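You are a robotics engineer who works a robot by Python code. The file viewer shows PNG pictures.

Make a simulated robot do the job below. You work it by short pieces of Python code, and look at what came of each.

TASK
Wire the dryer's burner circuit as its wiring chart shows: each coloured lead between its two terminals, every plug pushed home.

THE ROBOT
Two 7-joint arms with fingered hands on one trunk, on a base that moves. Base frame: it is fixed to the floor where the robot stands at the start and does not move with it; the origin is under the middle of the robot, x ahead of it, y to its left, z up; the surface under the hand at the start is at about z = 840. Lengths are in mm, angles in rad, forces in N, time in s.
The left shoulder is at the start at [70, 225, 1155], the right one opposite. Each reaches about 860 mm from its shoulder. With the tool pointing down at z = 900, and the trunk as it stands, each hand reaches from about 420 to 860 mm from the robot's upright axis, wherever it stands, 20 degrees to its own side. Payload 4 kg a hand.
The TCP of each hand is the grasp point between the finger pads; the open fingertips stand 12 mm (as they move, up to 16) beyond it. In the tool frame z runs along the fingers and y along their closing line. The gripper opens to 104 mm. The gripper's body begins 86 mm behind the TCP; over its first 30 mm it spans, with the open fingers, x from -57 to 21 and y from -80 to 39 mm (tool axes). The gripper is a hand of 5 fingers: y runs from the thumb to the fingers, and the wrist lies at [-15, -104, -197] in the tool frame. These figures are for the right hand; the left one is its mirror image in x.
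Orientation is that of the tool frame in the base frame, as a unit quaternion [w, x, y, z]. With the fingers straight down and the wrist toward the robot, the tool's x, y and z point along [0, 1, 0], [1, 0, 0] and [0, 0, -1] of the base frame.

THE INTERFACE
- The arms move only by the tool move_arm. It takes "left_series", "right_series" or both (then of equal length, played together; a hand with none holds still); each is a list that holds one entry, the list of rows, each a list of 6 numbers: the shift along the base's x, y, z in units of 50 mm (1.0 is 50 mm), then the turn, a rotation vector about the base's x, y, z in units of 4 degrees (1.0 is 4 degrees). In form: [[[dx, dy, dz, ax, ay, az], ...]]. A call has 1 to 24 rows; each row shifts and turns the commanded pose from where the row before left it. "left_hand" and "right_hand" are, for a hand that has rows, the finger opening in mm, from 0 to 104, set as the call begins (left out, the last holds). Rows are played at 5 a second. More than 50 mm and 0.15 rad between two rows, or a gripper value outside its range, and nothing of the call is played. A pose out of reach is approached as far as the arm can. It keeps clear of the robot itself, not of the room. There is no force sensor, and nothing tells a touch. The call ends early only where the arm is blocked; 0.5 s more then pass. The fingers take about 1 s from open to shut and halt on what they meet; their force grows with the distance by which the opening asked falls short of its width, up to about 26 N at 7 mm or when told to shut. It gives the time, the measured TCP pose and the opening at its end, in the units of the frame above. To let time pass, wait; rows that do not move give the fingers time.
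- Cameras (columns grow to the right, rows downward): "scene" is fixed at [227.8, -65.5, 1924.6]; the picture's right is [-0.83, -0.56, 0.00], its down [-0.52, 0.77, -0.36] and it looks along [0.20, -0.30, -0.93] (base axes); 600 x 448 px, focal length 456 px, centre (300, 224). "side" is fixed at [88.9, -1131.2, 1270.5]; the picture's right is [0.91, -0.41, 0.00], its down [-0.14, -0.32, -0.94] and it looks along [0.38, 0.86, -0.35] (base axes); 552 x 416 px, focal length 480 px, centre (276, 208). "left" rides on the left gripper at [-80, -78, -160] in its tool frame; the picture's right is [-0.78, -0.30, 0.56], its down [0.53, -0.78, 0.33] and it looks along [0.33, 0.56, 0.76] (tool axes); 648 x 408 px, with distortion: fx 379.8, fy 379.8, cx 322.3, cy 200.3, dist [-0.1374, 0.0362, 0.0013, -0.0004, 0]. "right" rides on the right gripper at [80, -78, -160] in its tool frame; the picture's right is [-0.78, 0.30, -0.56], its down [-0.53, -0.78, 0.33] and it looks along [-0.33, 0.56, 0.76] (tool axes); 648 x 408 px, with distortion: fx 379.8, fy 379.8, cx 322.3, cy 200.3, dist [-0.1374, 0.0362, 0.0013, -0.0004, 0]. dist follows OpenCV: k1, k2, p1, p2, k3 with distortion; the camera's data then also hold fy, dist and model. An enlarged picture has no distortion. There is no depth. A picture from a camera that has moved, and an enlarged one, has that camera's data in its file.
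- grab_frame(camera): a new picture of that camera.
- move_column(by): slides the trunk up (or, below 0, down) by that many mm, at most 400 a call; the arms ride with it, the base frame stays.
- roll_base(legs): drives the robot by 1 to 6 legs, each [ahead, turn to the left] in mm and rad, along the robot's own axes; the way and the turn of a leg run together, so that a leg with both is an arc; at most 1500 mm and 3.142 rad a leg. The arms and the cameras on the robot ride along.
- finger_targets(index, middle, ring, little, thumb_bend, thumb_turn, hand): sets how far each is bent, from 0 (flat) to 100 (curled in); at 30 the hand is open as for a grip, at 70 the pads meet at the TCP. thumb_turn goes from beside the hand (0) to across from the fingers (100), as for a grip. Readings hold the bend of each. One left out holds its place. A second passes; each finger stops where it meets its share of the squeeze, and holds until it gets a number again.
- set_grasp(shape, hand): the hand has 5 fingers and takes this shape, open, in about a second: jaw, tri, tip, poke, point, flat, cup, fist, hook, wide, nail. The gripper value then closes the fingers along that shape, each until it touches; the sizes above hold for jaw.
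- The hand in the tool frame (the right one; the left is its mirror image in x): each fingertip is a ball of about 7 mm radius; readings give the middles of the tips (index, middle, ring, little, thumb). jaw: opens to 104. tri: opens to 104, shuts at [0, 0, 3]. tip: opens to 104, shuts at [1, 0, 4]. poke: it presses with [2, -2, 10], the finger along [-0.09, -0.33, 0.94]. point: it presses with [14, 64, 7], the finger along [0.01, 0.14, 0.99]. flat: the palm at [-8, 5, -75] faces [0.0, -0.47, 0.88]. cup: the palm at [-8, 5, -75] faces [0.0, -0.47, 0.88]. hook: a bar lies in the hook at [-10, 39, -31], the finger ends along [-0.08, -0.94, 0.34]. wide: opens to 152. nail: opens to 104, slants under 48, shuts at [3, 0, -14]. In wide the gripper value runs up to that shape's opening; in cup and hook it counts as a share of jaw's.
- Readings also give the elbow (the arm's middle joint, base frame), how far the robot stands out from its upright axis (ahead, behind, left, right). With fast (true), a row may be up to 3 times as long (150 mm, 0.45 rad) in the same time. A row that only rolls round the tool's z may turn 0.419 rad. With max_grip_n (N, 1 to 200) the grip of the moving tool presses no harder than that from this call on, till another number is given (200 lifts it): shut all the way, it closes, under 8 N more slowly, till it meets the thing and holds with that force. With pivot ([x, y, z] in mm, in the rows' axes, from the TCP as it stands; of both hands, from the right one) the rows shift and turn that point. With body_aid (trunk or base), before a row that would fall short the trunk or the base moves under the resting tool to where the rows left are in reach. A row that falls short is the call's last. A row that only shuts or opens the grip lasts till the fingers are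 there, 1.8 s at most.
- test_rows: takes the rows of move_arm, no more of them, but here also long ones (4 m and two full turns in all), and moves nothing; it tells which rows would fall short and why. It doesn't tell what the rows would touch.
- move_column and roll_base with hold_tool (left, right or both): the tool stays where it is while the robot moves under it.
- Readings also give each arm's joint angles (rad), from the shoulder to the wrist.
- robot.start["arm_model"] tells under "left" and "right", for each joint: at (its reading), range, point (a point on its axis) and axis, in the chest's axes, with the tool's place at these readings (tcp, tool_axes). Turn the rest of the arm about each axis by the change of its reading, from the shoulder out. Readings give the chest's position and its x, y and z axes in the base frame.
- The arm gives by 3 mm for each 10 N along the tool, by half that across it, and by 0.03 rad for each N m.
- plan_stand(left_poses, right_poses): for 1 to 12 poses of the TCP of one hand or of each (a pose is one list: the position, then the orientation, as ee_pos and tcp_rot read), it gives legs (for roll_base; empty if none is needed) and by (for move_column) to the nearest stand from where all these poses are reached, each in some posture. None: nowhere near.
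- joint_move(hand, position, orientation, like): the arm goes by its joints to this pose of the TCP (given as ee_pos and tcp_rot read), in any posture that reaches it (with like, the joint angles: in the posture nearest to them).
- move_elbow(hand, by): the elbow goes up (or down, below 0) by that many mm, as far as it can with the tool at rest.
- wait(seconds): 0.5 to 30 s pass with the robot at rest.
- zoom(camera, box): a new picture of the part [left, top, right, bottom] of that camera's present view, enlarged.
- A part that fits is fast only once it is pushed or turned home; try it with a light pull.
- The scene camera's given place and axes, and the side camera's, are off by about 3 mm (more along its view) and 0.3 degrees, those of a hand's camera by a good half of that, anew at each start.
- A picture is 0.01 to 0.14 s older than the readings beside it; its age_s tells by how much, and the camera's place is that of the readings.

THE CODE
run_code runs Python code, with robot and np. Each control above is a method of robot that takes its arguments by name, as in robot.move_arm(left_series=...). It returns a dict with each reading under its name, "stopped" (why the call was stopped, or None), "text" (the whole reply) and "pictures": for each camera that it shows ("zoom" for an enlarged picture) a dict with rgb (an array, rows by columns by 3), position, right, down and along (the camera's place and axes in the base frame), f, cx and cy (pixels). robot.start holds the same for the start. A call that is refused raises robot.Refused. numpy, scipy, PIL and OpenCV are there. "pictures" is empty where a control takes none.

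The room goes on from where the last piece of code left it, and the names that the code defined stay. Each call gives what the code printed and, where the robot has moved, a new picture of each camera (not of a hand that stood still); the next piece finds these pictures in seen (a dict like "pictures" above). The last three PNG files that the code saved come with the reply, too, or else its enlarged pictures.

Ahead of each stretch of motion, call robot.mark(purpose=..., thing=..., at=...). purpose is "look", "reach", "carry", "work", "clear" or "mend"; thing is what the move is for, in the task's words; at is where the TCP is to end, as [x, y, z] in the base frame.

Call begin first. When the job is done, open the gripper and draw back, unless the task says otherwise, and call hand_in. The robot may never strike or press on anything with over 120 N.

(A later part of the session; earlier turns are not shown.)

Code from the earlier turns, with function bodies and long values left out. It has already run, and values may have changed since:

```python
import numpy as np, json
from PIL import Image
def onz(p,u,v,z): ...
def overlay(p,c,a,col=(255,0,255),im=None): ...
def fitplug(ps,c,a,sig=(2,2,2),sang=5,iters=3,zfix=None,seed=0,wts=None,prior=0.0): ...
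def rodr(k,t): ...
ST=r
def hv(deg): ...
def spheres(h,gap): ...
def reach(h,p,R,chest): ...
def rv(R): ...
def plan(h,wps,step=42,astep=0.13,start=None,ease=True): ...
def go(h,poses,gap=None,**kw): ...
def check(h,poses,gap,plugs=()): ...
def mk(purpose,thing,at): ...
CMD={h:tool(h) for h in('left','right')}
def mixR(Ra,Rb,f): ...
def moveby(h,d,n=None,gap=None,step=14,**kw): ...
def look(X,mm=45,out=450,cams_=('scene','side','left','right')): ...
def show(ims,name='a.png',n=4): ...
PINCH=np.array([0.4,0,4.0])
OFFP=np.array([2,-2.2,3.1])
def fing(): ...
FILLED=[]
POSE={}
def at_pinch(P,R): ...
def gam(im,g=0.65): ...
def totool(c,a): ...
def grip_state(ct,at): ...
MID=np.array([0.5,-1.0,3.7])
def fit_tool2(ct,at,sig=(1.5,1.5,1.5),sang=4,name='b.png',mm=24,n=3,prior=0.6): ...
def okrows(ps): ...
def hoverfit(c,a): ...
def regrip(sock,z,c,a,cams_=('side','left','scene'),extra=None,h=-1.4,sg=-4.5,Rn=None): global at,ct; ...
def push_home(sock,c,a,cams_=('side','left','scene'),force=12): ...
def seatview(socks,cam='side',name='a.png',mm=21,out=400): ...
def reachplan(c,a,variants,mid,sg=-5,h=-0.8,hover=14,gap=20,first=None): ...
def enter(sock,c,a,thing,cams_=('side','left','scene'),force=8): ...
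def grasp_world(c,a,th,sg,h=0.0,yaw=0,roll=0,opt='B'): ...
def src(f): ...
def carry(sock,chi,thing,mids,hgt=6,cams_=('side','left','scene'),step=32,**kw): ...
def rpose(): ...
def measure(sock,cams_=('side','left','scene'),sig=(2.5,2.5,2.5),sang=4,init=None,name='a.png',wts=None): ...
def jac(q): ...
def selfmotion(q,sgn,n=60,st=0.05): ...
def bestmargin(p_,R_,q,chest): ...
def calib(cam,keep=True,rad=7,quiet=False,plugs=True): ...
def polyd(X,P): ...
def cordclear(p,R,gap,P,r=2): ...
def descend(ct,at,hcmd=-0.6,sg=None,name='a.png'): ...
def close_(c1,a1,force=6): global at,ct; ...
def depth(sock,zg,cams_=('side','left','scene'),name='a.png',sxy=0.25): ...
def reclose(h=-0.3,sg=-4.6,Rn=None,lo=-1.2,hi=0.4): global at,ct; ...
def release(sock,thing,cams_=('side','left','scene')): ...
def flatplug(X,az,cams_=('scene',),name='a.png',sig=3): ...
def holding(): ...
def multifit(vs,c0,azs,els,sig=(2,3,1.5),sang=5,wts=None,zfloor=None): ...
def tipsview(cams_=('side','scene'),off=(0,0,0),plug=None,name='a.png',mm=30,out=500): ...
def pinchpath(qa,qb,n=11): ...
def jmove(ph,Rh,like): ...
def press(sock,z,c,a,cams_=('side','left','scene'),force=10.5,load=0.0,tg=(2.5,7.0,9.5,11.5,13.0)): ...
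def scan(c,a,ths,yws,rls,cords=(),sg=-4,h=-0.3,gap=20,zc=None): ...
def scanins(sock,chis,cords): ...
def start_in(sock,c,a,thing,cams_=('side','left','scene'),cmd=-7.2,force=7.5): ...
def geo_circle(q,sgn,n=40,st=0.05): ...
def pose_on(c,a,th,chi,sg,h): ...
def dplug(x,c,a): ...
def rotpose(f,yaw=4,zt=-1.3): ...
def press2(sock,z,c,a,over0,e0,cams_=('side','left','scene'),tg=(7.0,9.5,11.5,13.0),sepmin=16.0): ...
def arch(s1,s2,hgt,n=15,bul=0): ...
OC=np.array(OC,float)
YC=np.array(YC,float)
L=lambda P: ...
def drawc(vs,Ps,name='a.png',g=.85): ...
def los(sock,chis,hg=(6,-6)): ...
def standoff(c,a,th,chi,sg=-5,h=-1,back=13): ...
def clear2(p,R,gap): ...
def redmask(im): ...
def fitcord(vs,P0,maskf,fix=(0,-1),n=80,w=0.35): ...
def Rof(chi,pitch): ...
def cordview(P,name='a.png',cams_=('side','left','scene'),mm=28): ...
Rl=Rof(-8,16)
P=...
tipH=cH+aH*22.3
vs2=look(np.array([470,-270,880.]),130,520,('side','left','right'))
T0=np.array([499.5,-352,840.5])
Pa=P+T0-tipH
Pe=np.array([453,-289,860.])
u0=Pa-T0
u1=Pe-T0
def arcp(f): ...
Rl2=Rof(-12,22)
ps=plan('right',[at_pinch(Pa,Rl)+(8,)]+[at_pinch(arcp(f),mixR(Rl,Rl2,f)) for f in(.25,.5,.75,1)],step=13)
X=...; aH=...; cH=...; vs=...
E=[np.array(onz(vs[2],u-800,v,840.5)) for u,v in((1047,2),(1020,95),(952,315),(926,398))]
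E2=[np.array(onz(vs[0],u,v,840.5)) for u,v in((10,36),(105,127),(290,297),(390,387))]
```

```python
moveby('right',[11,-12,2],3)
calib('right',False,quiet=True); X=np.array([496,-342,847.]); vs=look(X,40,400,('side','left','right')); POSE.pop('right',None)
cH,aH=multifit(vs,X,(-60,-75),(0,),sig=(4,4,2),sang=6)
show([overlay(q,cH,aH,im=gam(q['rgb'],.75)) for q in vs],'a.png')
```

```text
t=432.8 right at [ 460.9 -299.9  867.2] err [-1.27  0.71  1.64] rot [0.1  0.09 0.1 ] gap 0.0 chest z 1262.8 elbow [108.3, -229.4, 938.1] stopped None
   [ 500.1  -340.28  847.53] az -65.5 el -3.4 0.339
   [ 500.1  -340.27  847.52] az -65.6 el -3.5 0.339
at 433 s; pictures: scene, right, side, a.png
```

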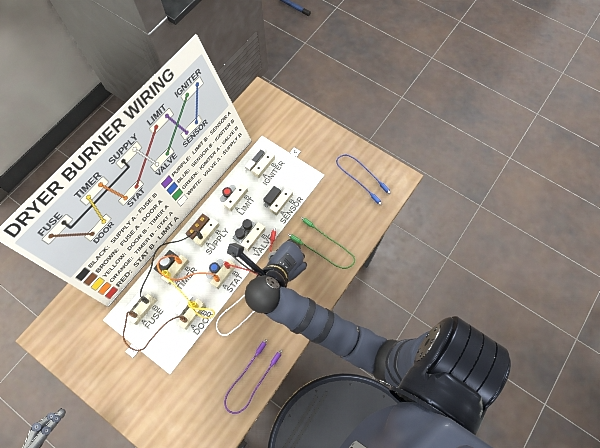

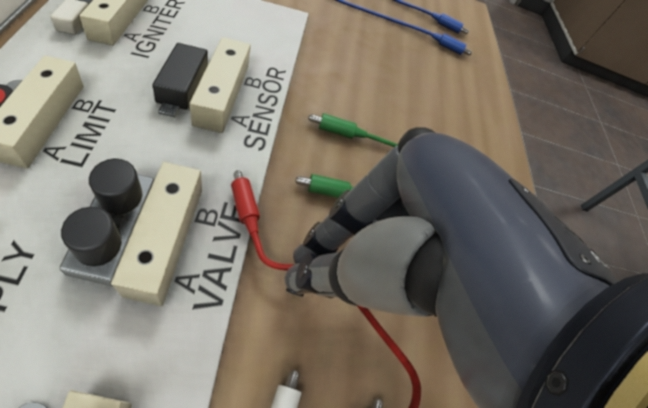

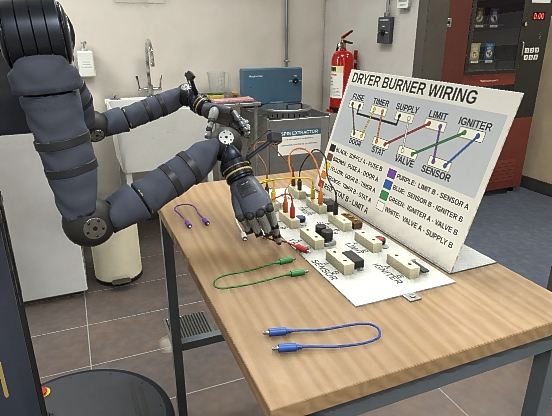

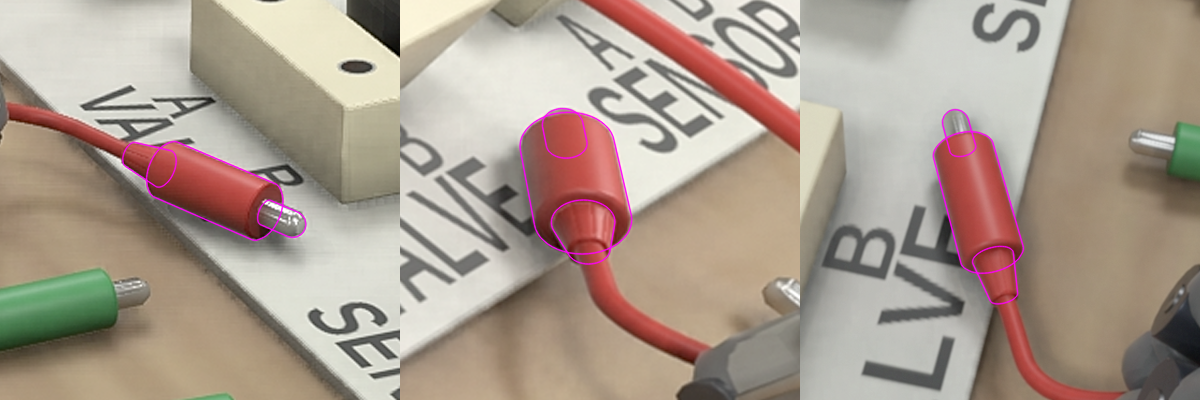

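```python
moveby('right',[-4.5,-1,-5],2)
mk('clear','cord of the red plug',CMD['right'][0]+[0,0,22])
p,R=CMD['right']; go('right',[(p,R),(p,R),(p+[0,0,8],R),(p+[0,0,22],R)],gap=20); fing()
calib('right',False,quiet=True); X=np.array([496,-342,847.]); vs=look(X,40,400,('side','left','right')); POSE.pop('right',None)
cH,aH=multifit(vs,X,(-60,-75),(0,),sig=(4,4,2),sang=6)
show([overlay(q,cH,aH,im=gam(q['rgb'],.75)) for q in vs],'a.png')
vs2=look(np.array([470,-270,860.]),130,520,('side','left','right')); show([gam(q['rgb'],.8) for q in vs2],'b.png')
```

```text
t=433.7 right at [ 458.3 -302.5  860.3] err [ 0.63 -0.89 -0.26] rot [0.1  0.07 0.08] gap 0.0 chest z 1262.8 elbow [105.2, -231.2, 934.8] stopped None
t=435.6 right at [ 458.1 -300.8  881.4] err [ 0.43  0.81 -1.16] rot [0.1  0.09 0.1 ] gap 21.0 chest z 1262.8 elbow [112.5, -229.3, 935.1] stopped None
  tips [0.4, 17.2, 3.6] [0.1, -18.0, 3.3] gap 21.0 pinchCMD [ 459.5 -302.   879. ]
   [ 502.42 -340.72  846.92] az -65.6 el -0.8 0.33
   [ 502.41 -340.69  846.9 ] az -65.6 el -0.8 0.328
at 445 s; pictures: scene, right, side, a.png, b.png
```

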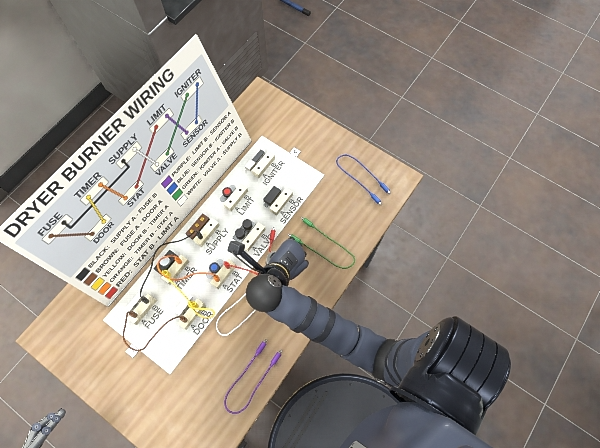

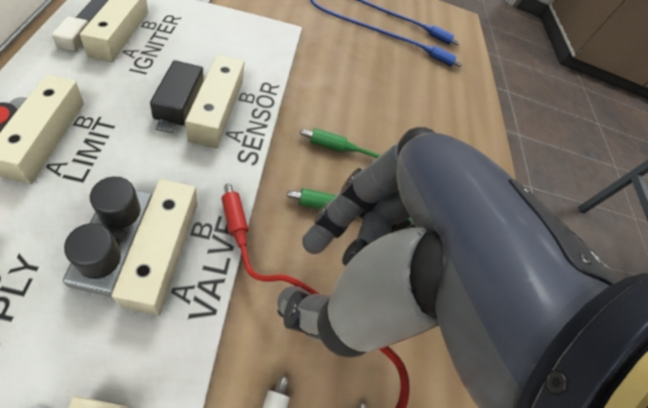

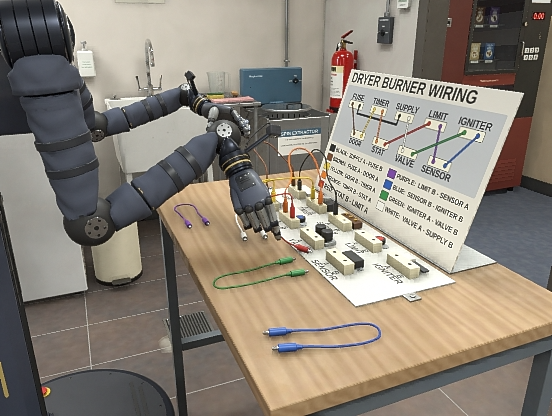

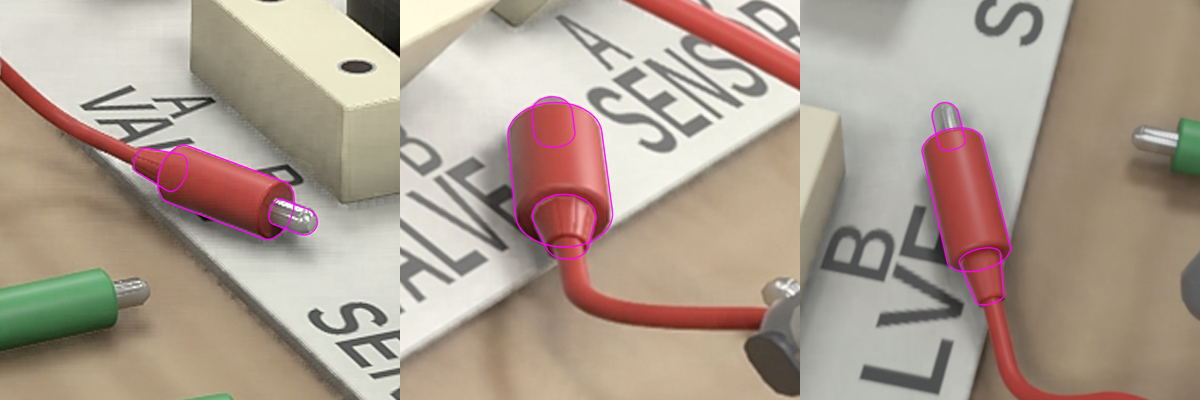

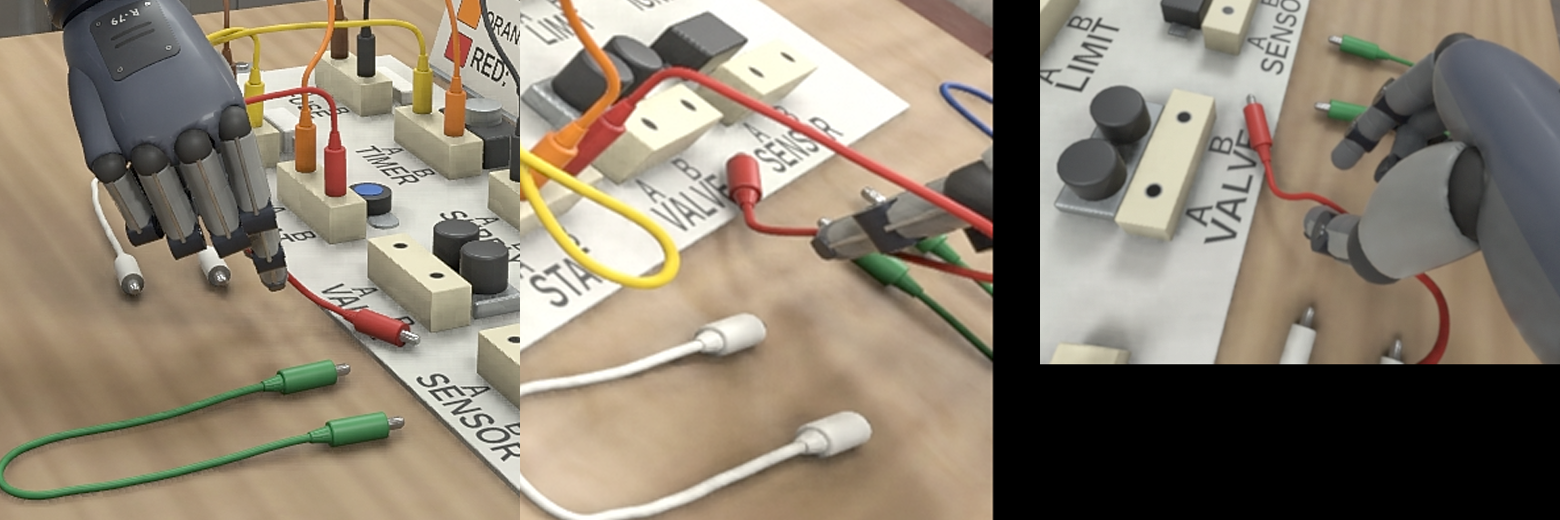

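```python
cR,aR=cH,aH; e=cR-aR*21
calib('right',False,quiet=True); vs2=look(np.array([470,-265,880.]),105,560,('side','left','right','scene')); POSE.pop('right',None)
P0=[e,e+[-6,14,2],(474,-294,858),(452,-292,868),(428,-280,878),(412,-255,890),(420,-230,902),(460,-218,914),(510,-212,922),(534,-211,917),(540.5,-211,899)]
RC=fitcord(vs2[:3],P0,redmask,w=0.8); print(np.round(RC[::2]).astype(int).tolist(),L(RC)); drawc(vs2,[RC])
ch=np.array(ST['chest position'])
for th in(36,40):
    for yw in(0,10,20,30):
        p1,R1=grasp_world(cR,aR,th,-5.5,h=0,yaw=yw,roll=0); b=reach('right',p1,R1,ch); cl=clear2(p1-OFFP,R1,18)
        print(th,yw,None if b is None else (float(round(b[0],2))),'blk',cl['blocks'],'plg',cl['plugs'],'RC',cordclear(p1-OFFP,R1,18,RC[2:9]),cordclear(p1-OFFP,R1,18,RC[8:]),'YC',cordclear(p1-OFFP,R1,18,YC))
```

```text
[[494, -322, 847], [482, -305, 850], [482, -295, 878], [494, -297, 902], [491, -297, 898], [492, -297, 899], [492, -296, 899], [492, -297, 898], [492, -297, 898], [493, -293, 899], [493, -295, 898], [493, -303, 899], [540, -211, 899]] 211
36 0 0.57 blk (-7.1, 2) plg (42.7, 15) RC (3.4, 6) (-10.3, 8) YC (142.1, 15)
36 10 0.54 blk (-1.3, 1) plg (53.4, 15) RC (4.8, 17) (-5.0, 8) YC (145.7, 15)
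36 20 0.53 blk (3.9, 1) plg (62.9, 2) RC (-0.7, 11) (-5.8, 11) YC (152.3, 15)
36 30 0.56 blk (8.7, 0) plg (67.6, 2) RC (-6.8, 11) (-8.8, 11) YC (161.2, 15)
40 0 0.55 blk (-7.5, 2) plg (44.1, 15) RC (4.0, 17) (-7.7, 8) YC (144.6, 15)
40 10 0.53 blk (-1.4, 1) plg (54.0, 15) RC (2.6, 17) (-9.5, 8) YC (147.7, 15)
40 20 0.53 blk (3.8, 1) plg (63.2, 2) RC (0.9, 11) (-4.0, 8) YC (153.7, 15)
40 30 0.55 blk (8.7, 0) plg (67.6, 2) RC (-5.1, 11) (-6.0, 11) YC (162.1, 15)
at 454 s; pictures: none, as the robot has not moved
```

```python
calib('right',False,quiet=True); vs2=look(np.array([470,-265,880.]),105,520,('side','left','right')); POSE.pop('right',None)
RC=np.array(P0,float); drawc(vs2,[RC],'c.png')
r=robot.grab_frame(camera='left'); Image.fromarray(r['pictures']['left']['rgb']).save('b.png')
```

```text
at 464 s; pictures: c.png, b.png
```

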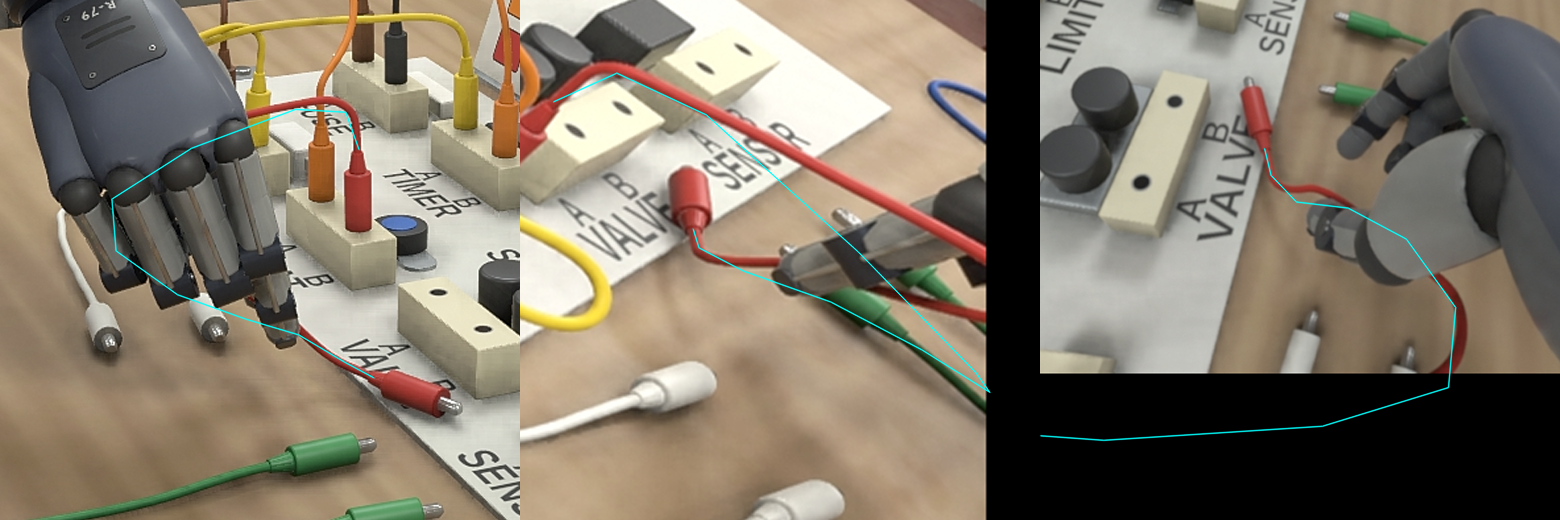

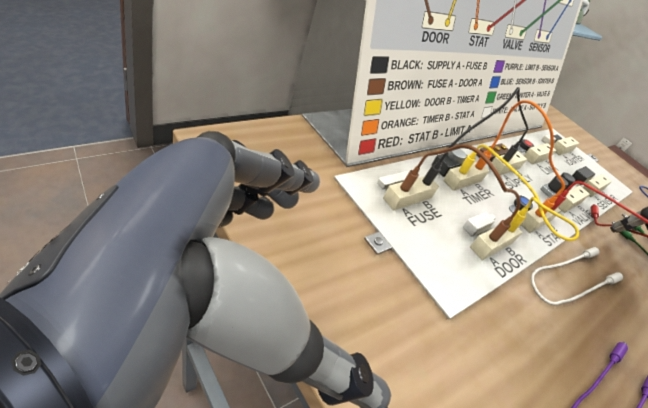

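```python
p1,R1=grasp_world(cR,aR,38,-5.5,h=0,yaw=18,roll=0); ph=p1+[0,0,52]; p0,R0=CMD['right']; PH=ph+R1@PINCH; P0_=p0+R0@PINCH
print(np.degrees(rv(R1@R0.T)))
wps=[at_pinch(P0_+[3,-2,62],mixR(R0,R1,0.03)),at_pinch([485,-320,952],mixR(R0,R1,0.35)),at_pinch([500,-335,935],mixR(R0,R1,0.75)),(ph,R1,14)]
ps=plan('right',wps,step=30,astep=0.14); print(len(ps),check('right',ps,20,FILLED),[round(cordclear(p-OFFP,R,20,RC+[0,0,8])[0]) for p,R in ps],min(cordclear(p-OFFP,R,20,OC)[0] for p,R in ps))
print(okrows(ps))
```

```text
[-81.01  46.09 119.36]
23 (23, 0.13, {'table': (58.2, 1, 22), 'chart': (200.5, 1, 22), 'blocks': (32.9, 1, 22), 'plugs': (66.7, 2, 22)}) [8, 33, 50, 52, 53, 55, 56, 58, 61, 59, 58, 58, 57, 57, 57, 58, 59, 57, 54, 49, 41, 37, 36] 102.7
True
at 468 s; pictures: scene, side
```

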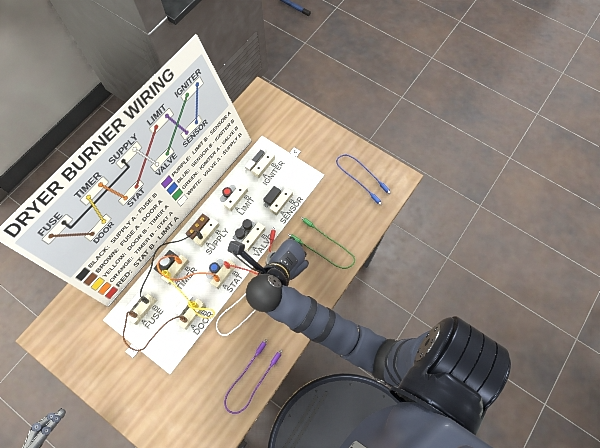

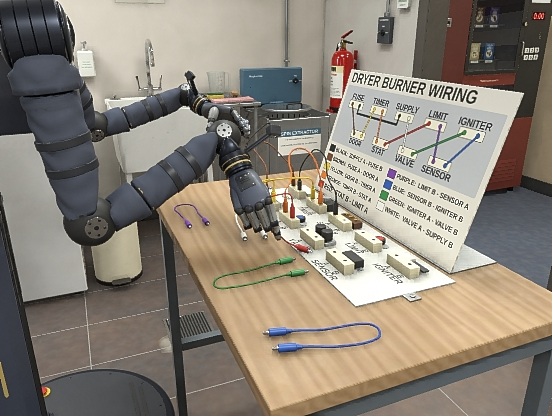

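```python
mk('reach','free plug of the red lead',p1)
go('right',ps,gap=20); print(ST['right_joint angles'])
vs=look(cR,40,400,('side','left','scene')); cR,aR=multifit(vs,cR,(-60,-75),(0,),sig=(4,4,2),sang=6)
show([overlay(q,cR,aR,im=gam(q['rgb'],.75)) for q in vs],'a.png')
calib('right',False,quiet=True); vs2=look(np.array([470,-265,880.]),105,520,('side','left','right')); POSE.pop('right',None); drawc(vs2,[RC],'c.png')
```

```text
t=474.1 right at [ 501.1 -336.   904.4] err [-0.04 -0.65 -0.4 ] rot [-0.14  0.12  0.03] gap 21.0 chest z 1262.7 elbow [100.5, -504.9, 1093.1] stopped None
[0.086, 1.056, -0.637, 2.117, -0.141, -0.887, 0.168]
   [ 504.76 -340.51  846.78] az -90.7 el -0.1 0.201
   [ 501.15 -338.69  850.19] az -74.3 el -14.2 0.132
at 474 s; pictures: scene, right, side, a.png, c.png
```

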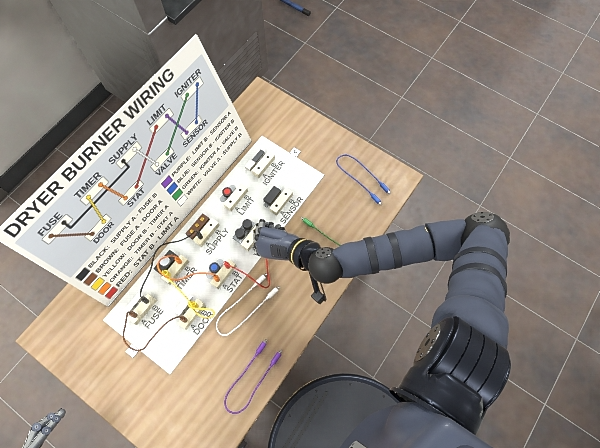

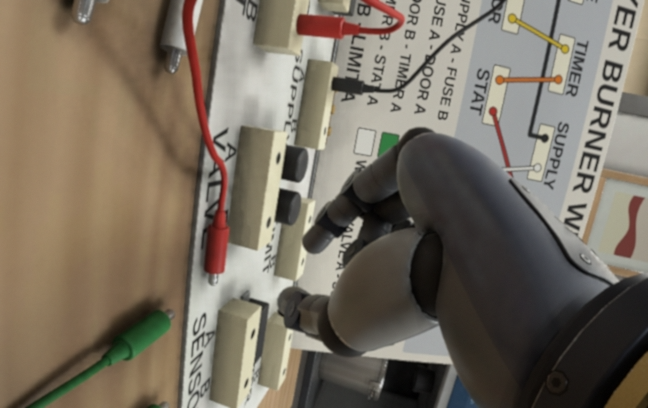

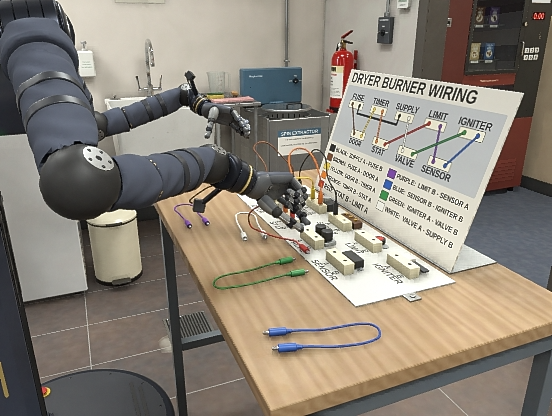

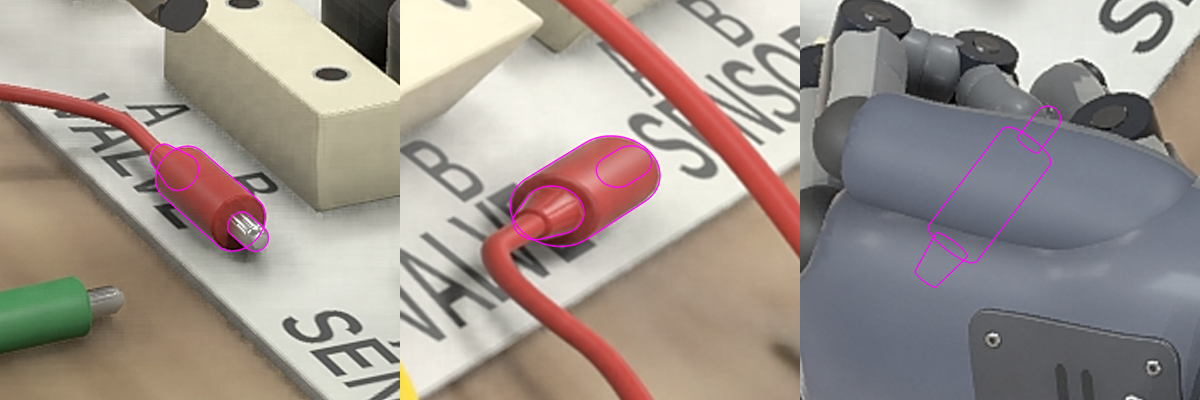

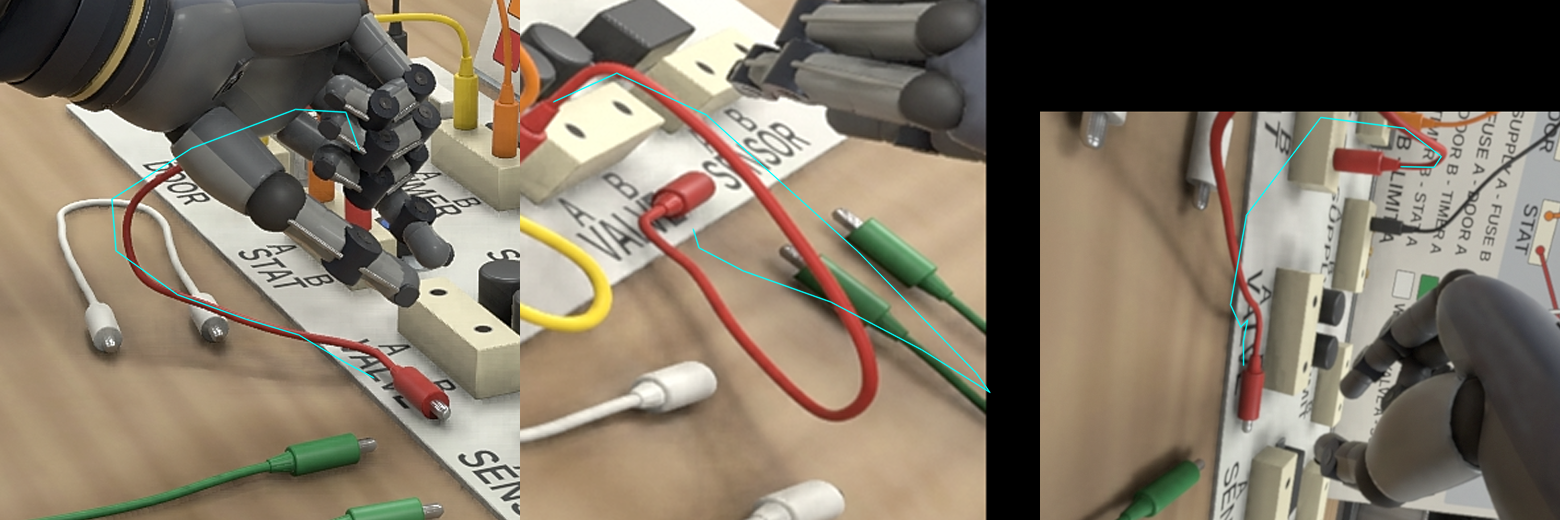

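```python
e=cR-aR*21
P0=[e,e+[-1,14,5],(490,-285,860),(465,-262,858),(445,-238,858),(440,-218,875),(462,-210,902),(505,-210,920),(534,-211,917),(540.5,-211,899)]
RC=fitcord(vs2[:2],P0,redmask,w=3); drawc(vs2,[RC],'c.png'); print(np.round(RC[::3]).astype(int).tolist(),L(RC))
def tipsw(p,R,gap):
    S=spheres('right',gap); return np.array([p-OFFP+R@S[S[:,4]==i][0,:3] for i in(0,3)])
azh=-48
p1,R1=grasp_world([499,-337,848.2],hv(azh),38,0,h=0,roll=-1)
print(tipsw(p1,R1,30),clear2(p1-OFFP,R1,30),cordclear(p1-OFFP,R1,30,RC[2:]))
p2,R2=grasp_world([493.5,-337,846.4],hv(azh-4),38,0,h=0,roll=-10)
print(tipsw(p2,R2,16),clear2(p2-OFFP,R2,16),cordclear(p2-OFFP,R2,16,RC[2:]),'cam z',(p2-OFFP+R2@[80,-78,-160]))
```

```text
[[505, -320, 847], [494, -291, 850], [471, -271, 853], [443, -244, 861], [433, -224, 869], [436, -214, 893], [491, -213, 913], [519, -208, 922], [541, -211, 899]] 281
[[ 515.93 -321.45  847.34]
 [ 482.98 -350.56  849.7 ]] {'table': (2.1, 0), 'chart': (190.7, 1), 'blocks': (1.4, 1), 'plugs': (61.9, 2)} (2.8, 1)
[[ 505.71 -327.17  843.17]
 [ 482.4  -344.86  849.95]] {'table': (-3.5, 1), 'chart': (194.5, 8), 'blocks': (4.1, 8), 'plugs': (54.3, 17)} (-3.3, 1) cam z [ 329.41 -239.39  897.33]
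at 474 s; pictures: c.png
```

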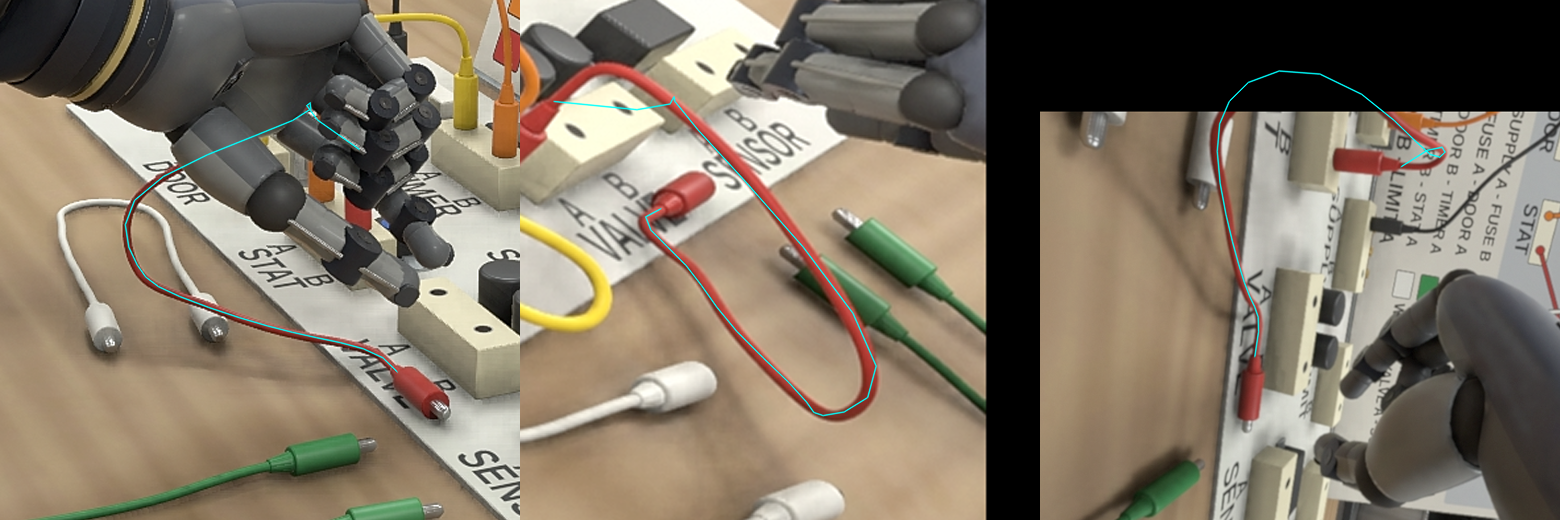

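```python
p1,R1=grasp_world([499,-337,848.2],hv(azh),38,0,h=0,roll=2)
print(tipsw(p1,R1,30),clear2(p1-OFFP,R1,30),cordclear(p1-OFFP,R1,30,RC[2:]))
p2,R2=grasp_world([493.5,-337,846.4],hv(azh-4),38,0,h=0,roll=10)
print(tipsw(p2,R2,16),clear2(p2-OFFP,R2,16),cordclear(p2-OFFP,R2,16,RC[2:]),'cam z',(p2-OFFP+R2@[80,-78,-160]))
ps=plan('right',[(p1+[0,0,15],R1)],step=14)
if okrows(ps):
    go('right',ps,gap=30); fing()
    calib('right',False,quiet=True); vs=look(cR+[0,0,4],36,450,('side','left','right')); POSE.pop('right',None)
    cR,aR,s_=fitplug(vs,cR,aR,(1.5,1.5,.5),4); print(cR,np.degrees(np.arctan2(aR[1],aR[0])),s_)
    tipsview(('side','left'),plug=(cR,aR),mm=38,out=520)
```

```text
[[ 515.94 -321.44  848.55]
 [ 482.95 -350.6   848.6 ]] {'table': (2.8, 3), 'chart': (190.9, 1), 'blocks': (1.5, 1), 'plugs': (62.9, 2)} (3.5, 1)
[[ 505.84 -327.07  848.73]
 [ 482.09 -345.11  845.08]] {'table': (-0.7, 3), 'chart': (197.7, 1), 'blocks': (8.1, 1), 'plugs': (68.1, 2)} (1.0, 1) cam z [ 318.97 -247.54  870.59]
t=475.1 right at [ 499.8 -336.5  867.1] err [-0.13  0.16 -1.91] rot [ 0.1   0.17 -0.08] gap 30.1 chest z 1262.1 elbow [89.9, -492.3, 1072.3] stopped None
  tips [1.4, 22.4, 4.0] [0.5, -23.0, 3.4] gap 30.1 pinchCMD [ 501.94 -338.75  866.23]
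[ 504.83 -340.19  846.74] -89.99459510155364 0.2884124755859375
at 475 s; pictures: scene, right, side, a.png
```

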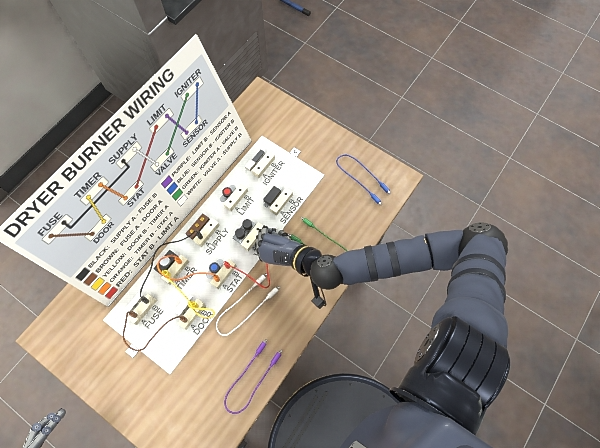

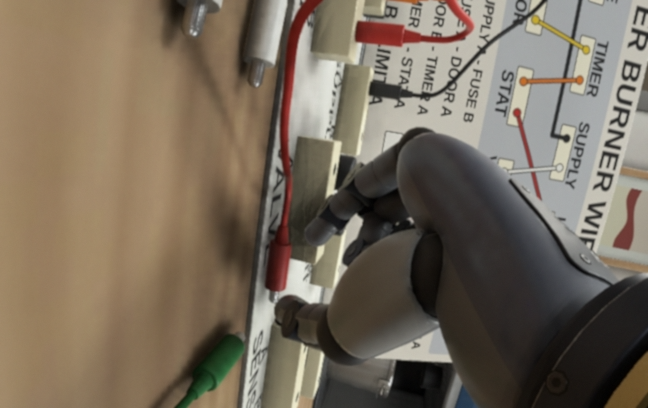

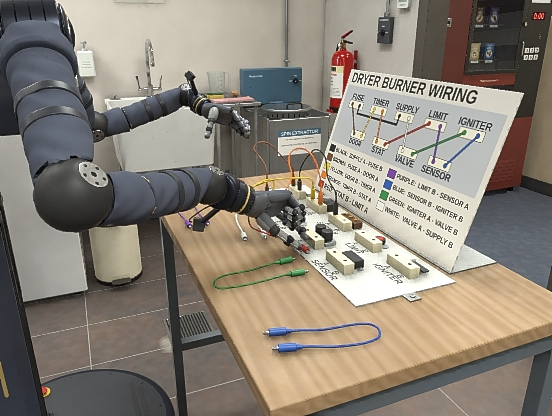

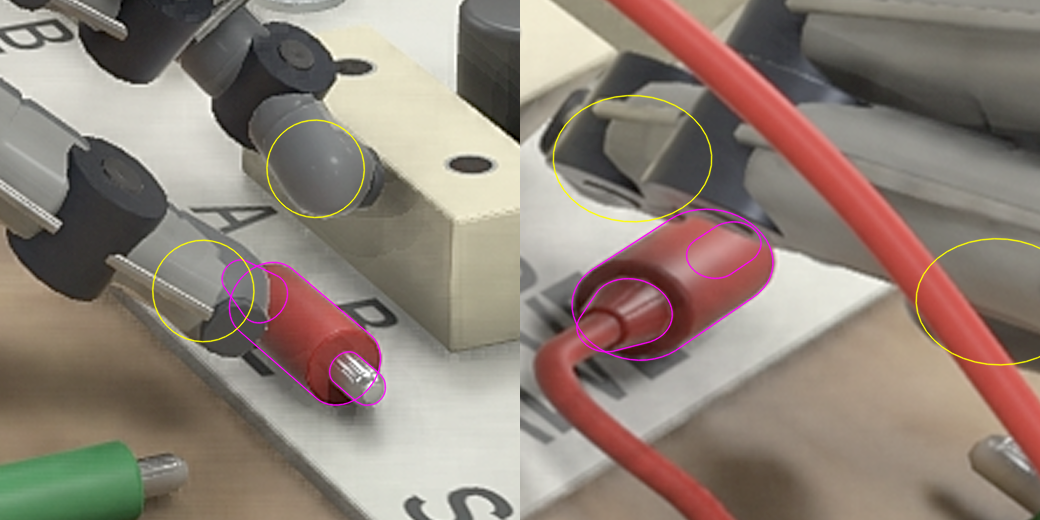

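```python
pa=p1+[-2.3,0,1.0]
go('right',[(p1+[-2.3,0,9],R1),(p1+[-2.3,0,3.5],R1),(pa,R1)]); fing()
tipsview(('side','left'),plug=(cR,aR),mm=38,out=520,name='b.png')
f=np.array(ST['right_fingertips'])[[0,4]]
if abs(f[0][0]-1.4)<1.0 and abs(f[0][1]-22.4)<1.5:
    P1_=pa+R1@PINCH; P2_=p2+R2@PINCH+[0,0,1.0]
    go('right',[at_pinch(P1_+(P2_-P1_)*k,mixR(R1,R2,k)) for k in(.3,.6,.85,1)],gap=18); fing()
    calib('right',False,quiet=True); X=np.array([497,-341,846.7]); vs=look(X+[0,0,3],36,450,('side','left','right')); POSE.pop('right',None)
    cR,aR=multifit(vs,X,(-55,-70,-82),(0,),sig=(3,3,1),sang=5)
    show([overlay(q,cR,aR,im=gam(q['rgb'],.75)) for q in vs],'a.png')
```

```text
t=475.9 right at [ 498.1 -338.4  854.6] err [ 0.47 -1.74 -0.41] rot [-0.15  0.11 -0.19] gap 30.5 chest z 1262.1 elbow [85.2, -492.6, 1068.9] stopped None
  tips [0.0, 22.1, 3.9] [0.5, -23.0, 3.4] gap 30.5 pinchCMD [ 499.64 -338.75  852.23]
at 476 s; pictures: scene, right, side, b.png
```

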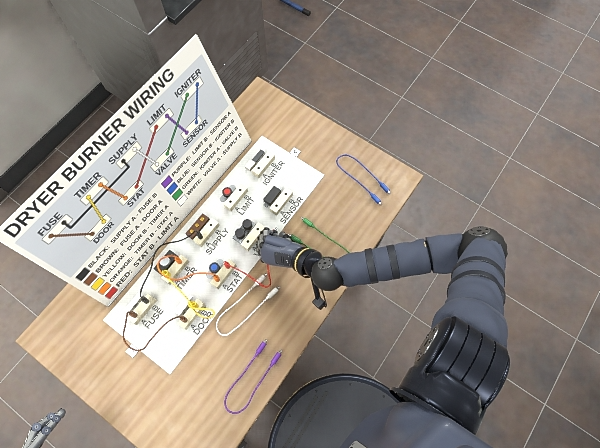

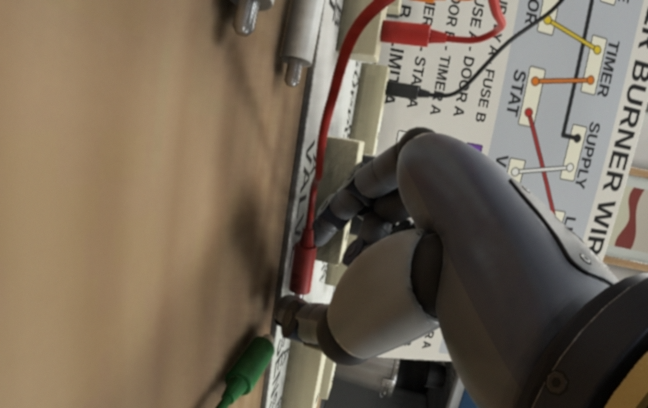

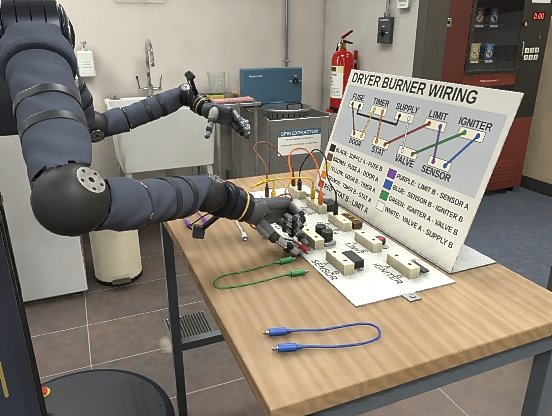

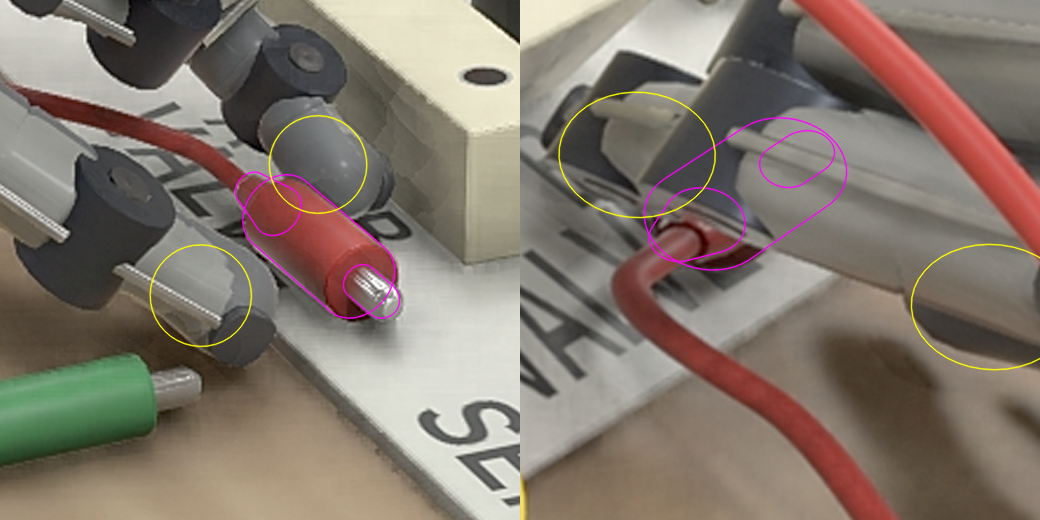

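```python
P1_=pa+R1@PINCH; P2_=p2+R2@PINCH+[-1.0,0.5,1.6]
go('right',[at_pinch(P1_+(P2_-P1_)*k+[0,0,0.8*np.sin(np.pi*k)],mixR(R1,R2,k)) for k in(.3,.6,.85,1)],gap=18); fing()
calib('right',False,quiet=True); X=np.array([497,-341,846.7]); vs=look(X+[0,0,3],36,450,('side','left','right')); POSE.pop('right',None)
cR,aR=multifit(vs,X,(-55,-70,-82),(0,),sig=(3,3,1),sang=5,wts=[1,.2,1])
show([overlay(q,cR,aR,im=gam(q['rgb'],.75)) for q in vs],'a.png')
c1,a1=totool(cR,aR); c1,a1,s_=fit_tool2(c1,a1,(1.5,1.5,1.5),3,'b.png',n=2); print(grip_state(c1,a1),s_)
```

```text
t=477.2 right at [ 494.4 -336.4  854.4] err [ 1.1  -0.08  0.49] rot [-0.09  0.11 -0.26] gap 17.3 chest z 1262.1 elbow [60.2, -473.1, 1047.9] stopped None
  tips [1.3, 15.7, 4.1] [0.3, -16.7, 2.9] gap 17.3 pinchCMD [ 495.47 -338.32  851.17]
   [ 498.81 -345.35  846.28] az -89.1 el -0.8 0.169
   [ 497.45 -338.1   846.56] az -75.3 el -1.0 0.118
   [ 498.14 -342.68  846.53] az -58.5 el -4.8 0.103
{'s': -9.9, 'h': 0.5, 'lat': -1.6, 'sep': 32.4, 'th': 44.5, 'skew': -37.8} 0.2132627124858061
at 477 s; pictures: scene, right, side, a.png, b.png
```

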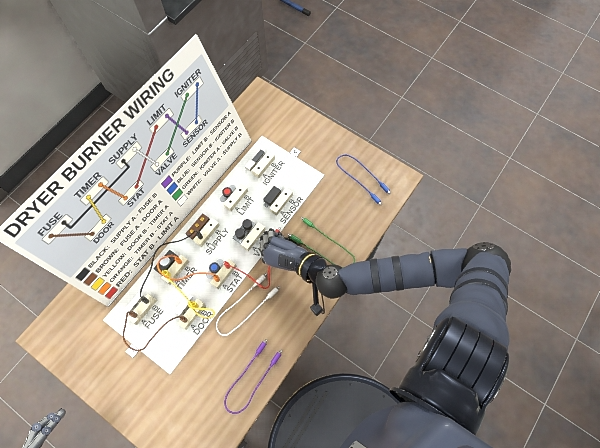

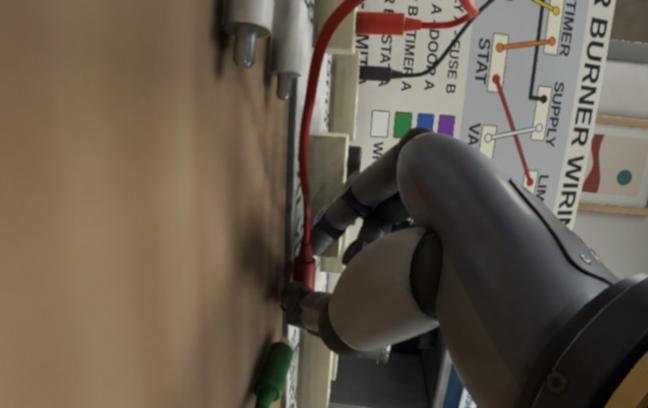

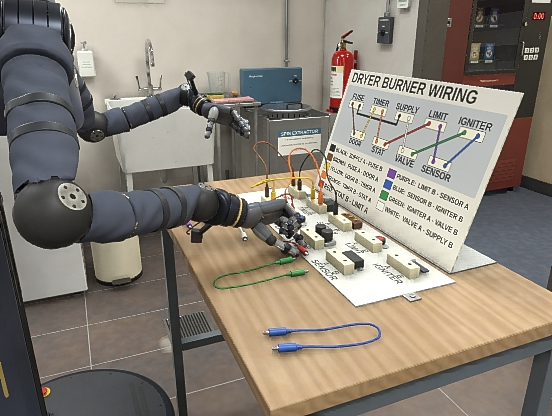

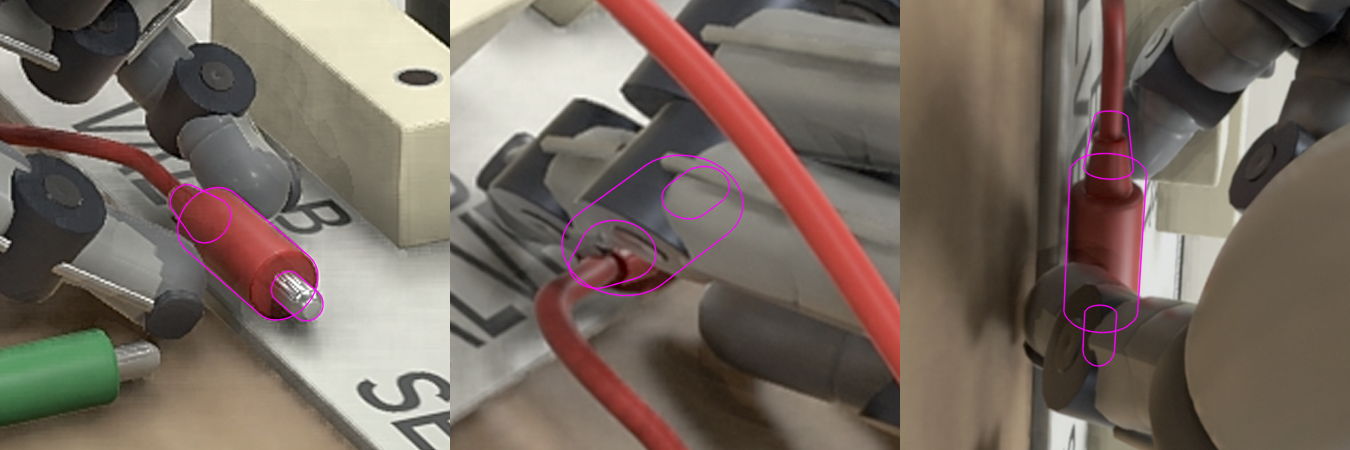

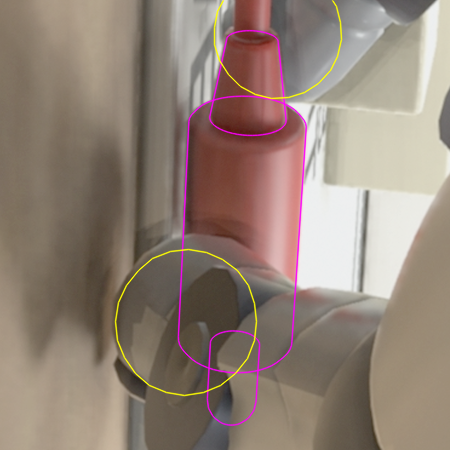

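```python
p,R=CMD['right']; Pm=p+R@MID
R3=rodr(np.array([0,0,1.]),np.radians(-9))@R; Pn=np.array([495.3,-344.3,0])+OFFP; Pn[2]=Pm[2]-0.5; print(Pm-OFFP,Pn-OFFP)
p3=Pn-R3@MID; print(clear2(p3-OFFP,R3,18),tipsw(p3,R3,18))
Rm=mixR(R,R3,0.55)
go('right',[(Pm+(Pn-Pm)*0.45+[1.2,0,0.6]-Rm@MID,Rm),(p3+[0.5,0,0.3],R3),(p3,R3)]); fing()
calib('right',False,quiet=True); X=cR; vs=look(X+[0,0,3],36,450,('side','left','right')); POSE.pop('right',None)
cR,aR=multifit(vs,X,(-75,-88),(0,),sig=(3,3,1),sang=5,wts=[1,.2,1])
show([overlay(q,cR,aR,im=gam(q['rgb'],.75)) for q in vs],'a.png')
c1,a1=totool(cR,aR); c1,a1,s_=fit_tool2(c1,a1,(1.5,1.5,1.5),3,'b.png',n=2); print(grip_state(c1,a1),s_)
```

```text
[ 492.5 -336.5  848. ] [ 495.3 -344.3  847.5]
{'table': (0.3, 3), 'chart': (191.0, 1), 'blocks': (1.4, 1), 'plugs': (65.4, 15)} [[ 509.9  -335.94  850.  ]
 [ 481.9  -351.    846.01]]
t=478.4 right at [ 497.  -342.9  853.2] err [ 0.51  1.07 -0.21] rot [-0.1   0.32 -0.23] gap 14.4 chest z 1262.1 elbow [67.0, -457.1, 1023.4] stopped None
  tips [0.8, 16.3, 5.0] [0.1, -17.3, 3.0] gap 14.4 pinchCMD [ 498.32 -346.27  850.67]
   [ 498.15 -352.34  847.17] az -94.4 el 0.8 0.181
   [ 496.97 -342.42  846.95] az -74.5 el -0.9 0.132
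{'s': -7.4, 'h': 0.6, 'lat': -0.4, 'sep': 33.7, 'th': 44.7, 'skew': -30.9} 0.2442216223229102
at 479 s; pictures: scene, right, side, a.png, b.png
```

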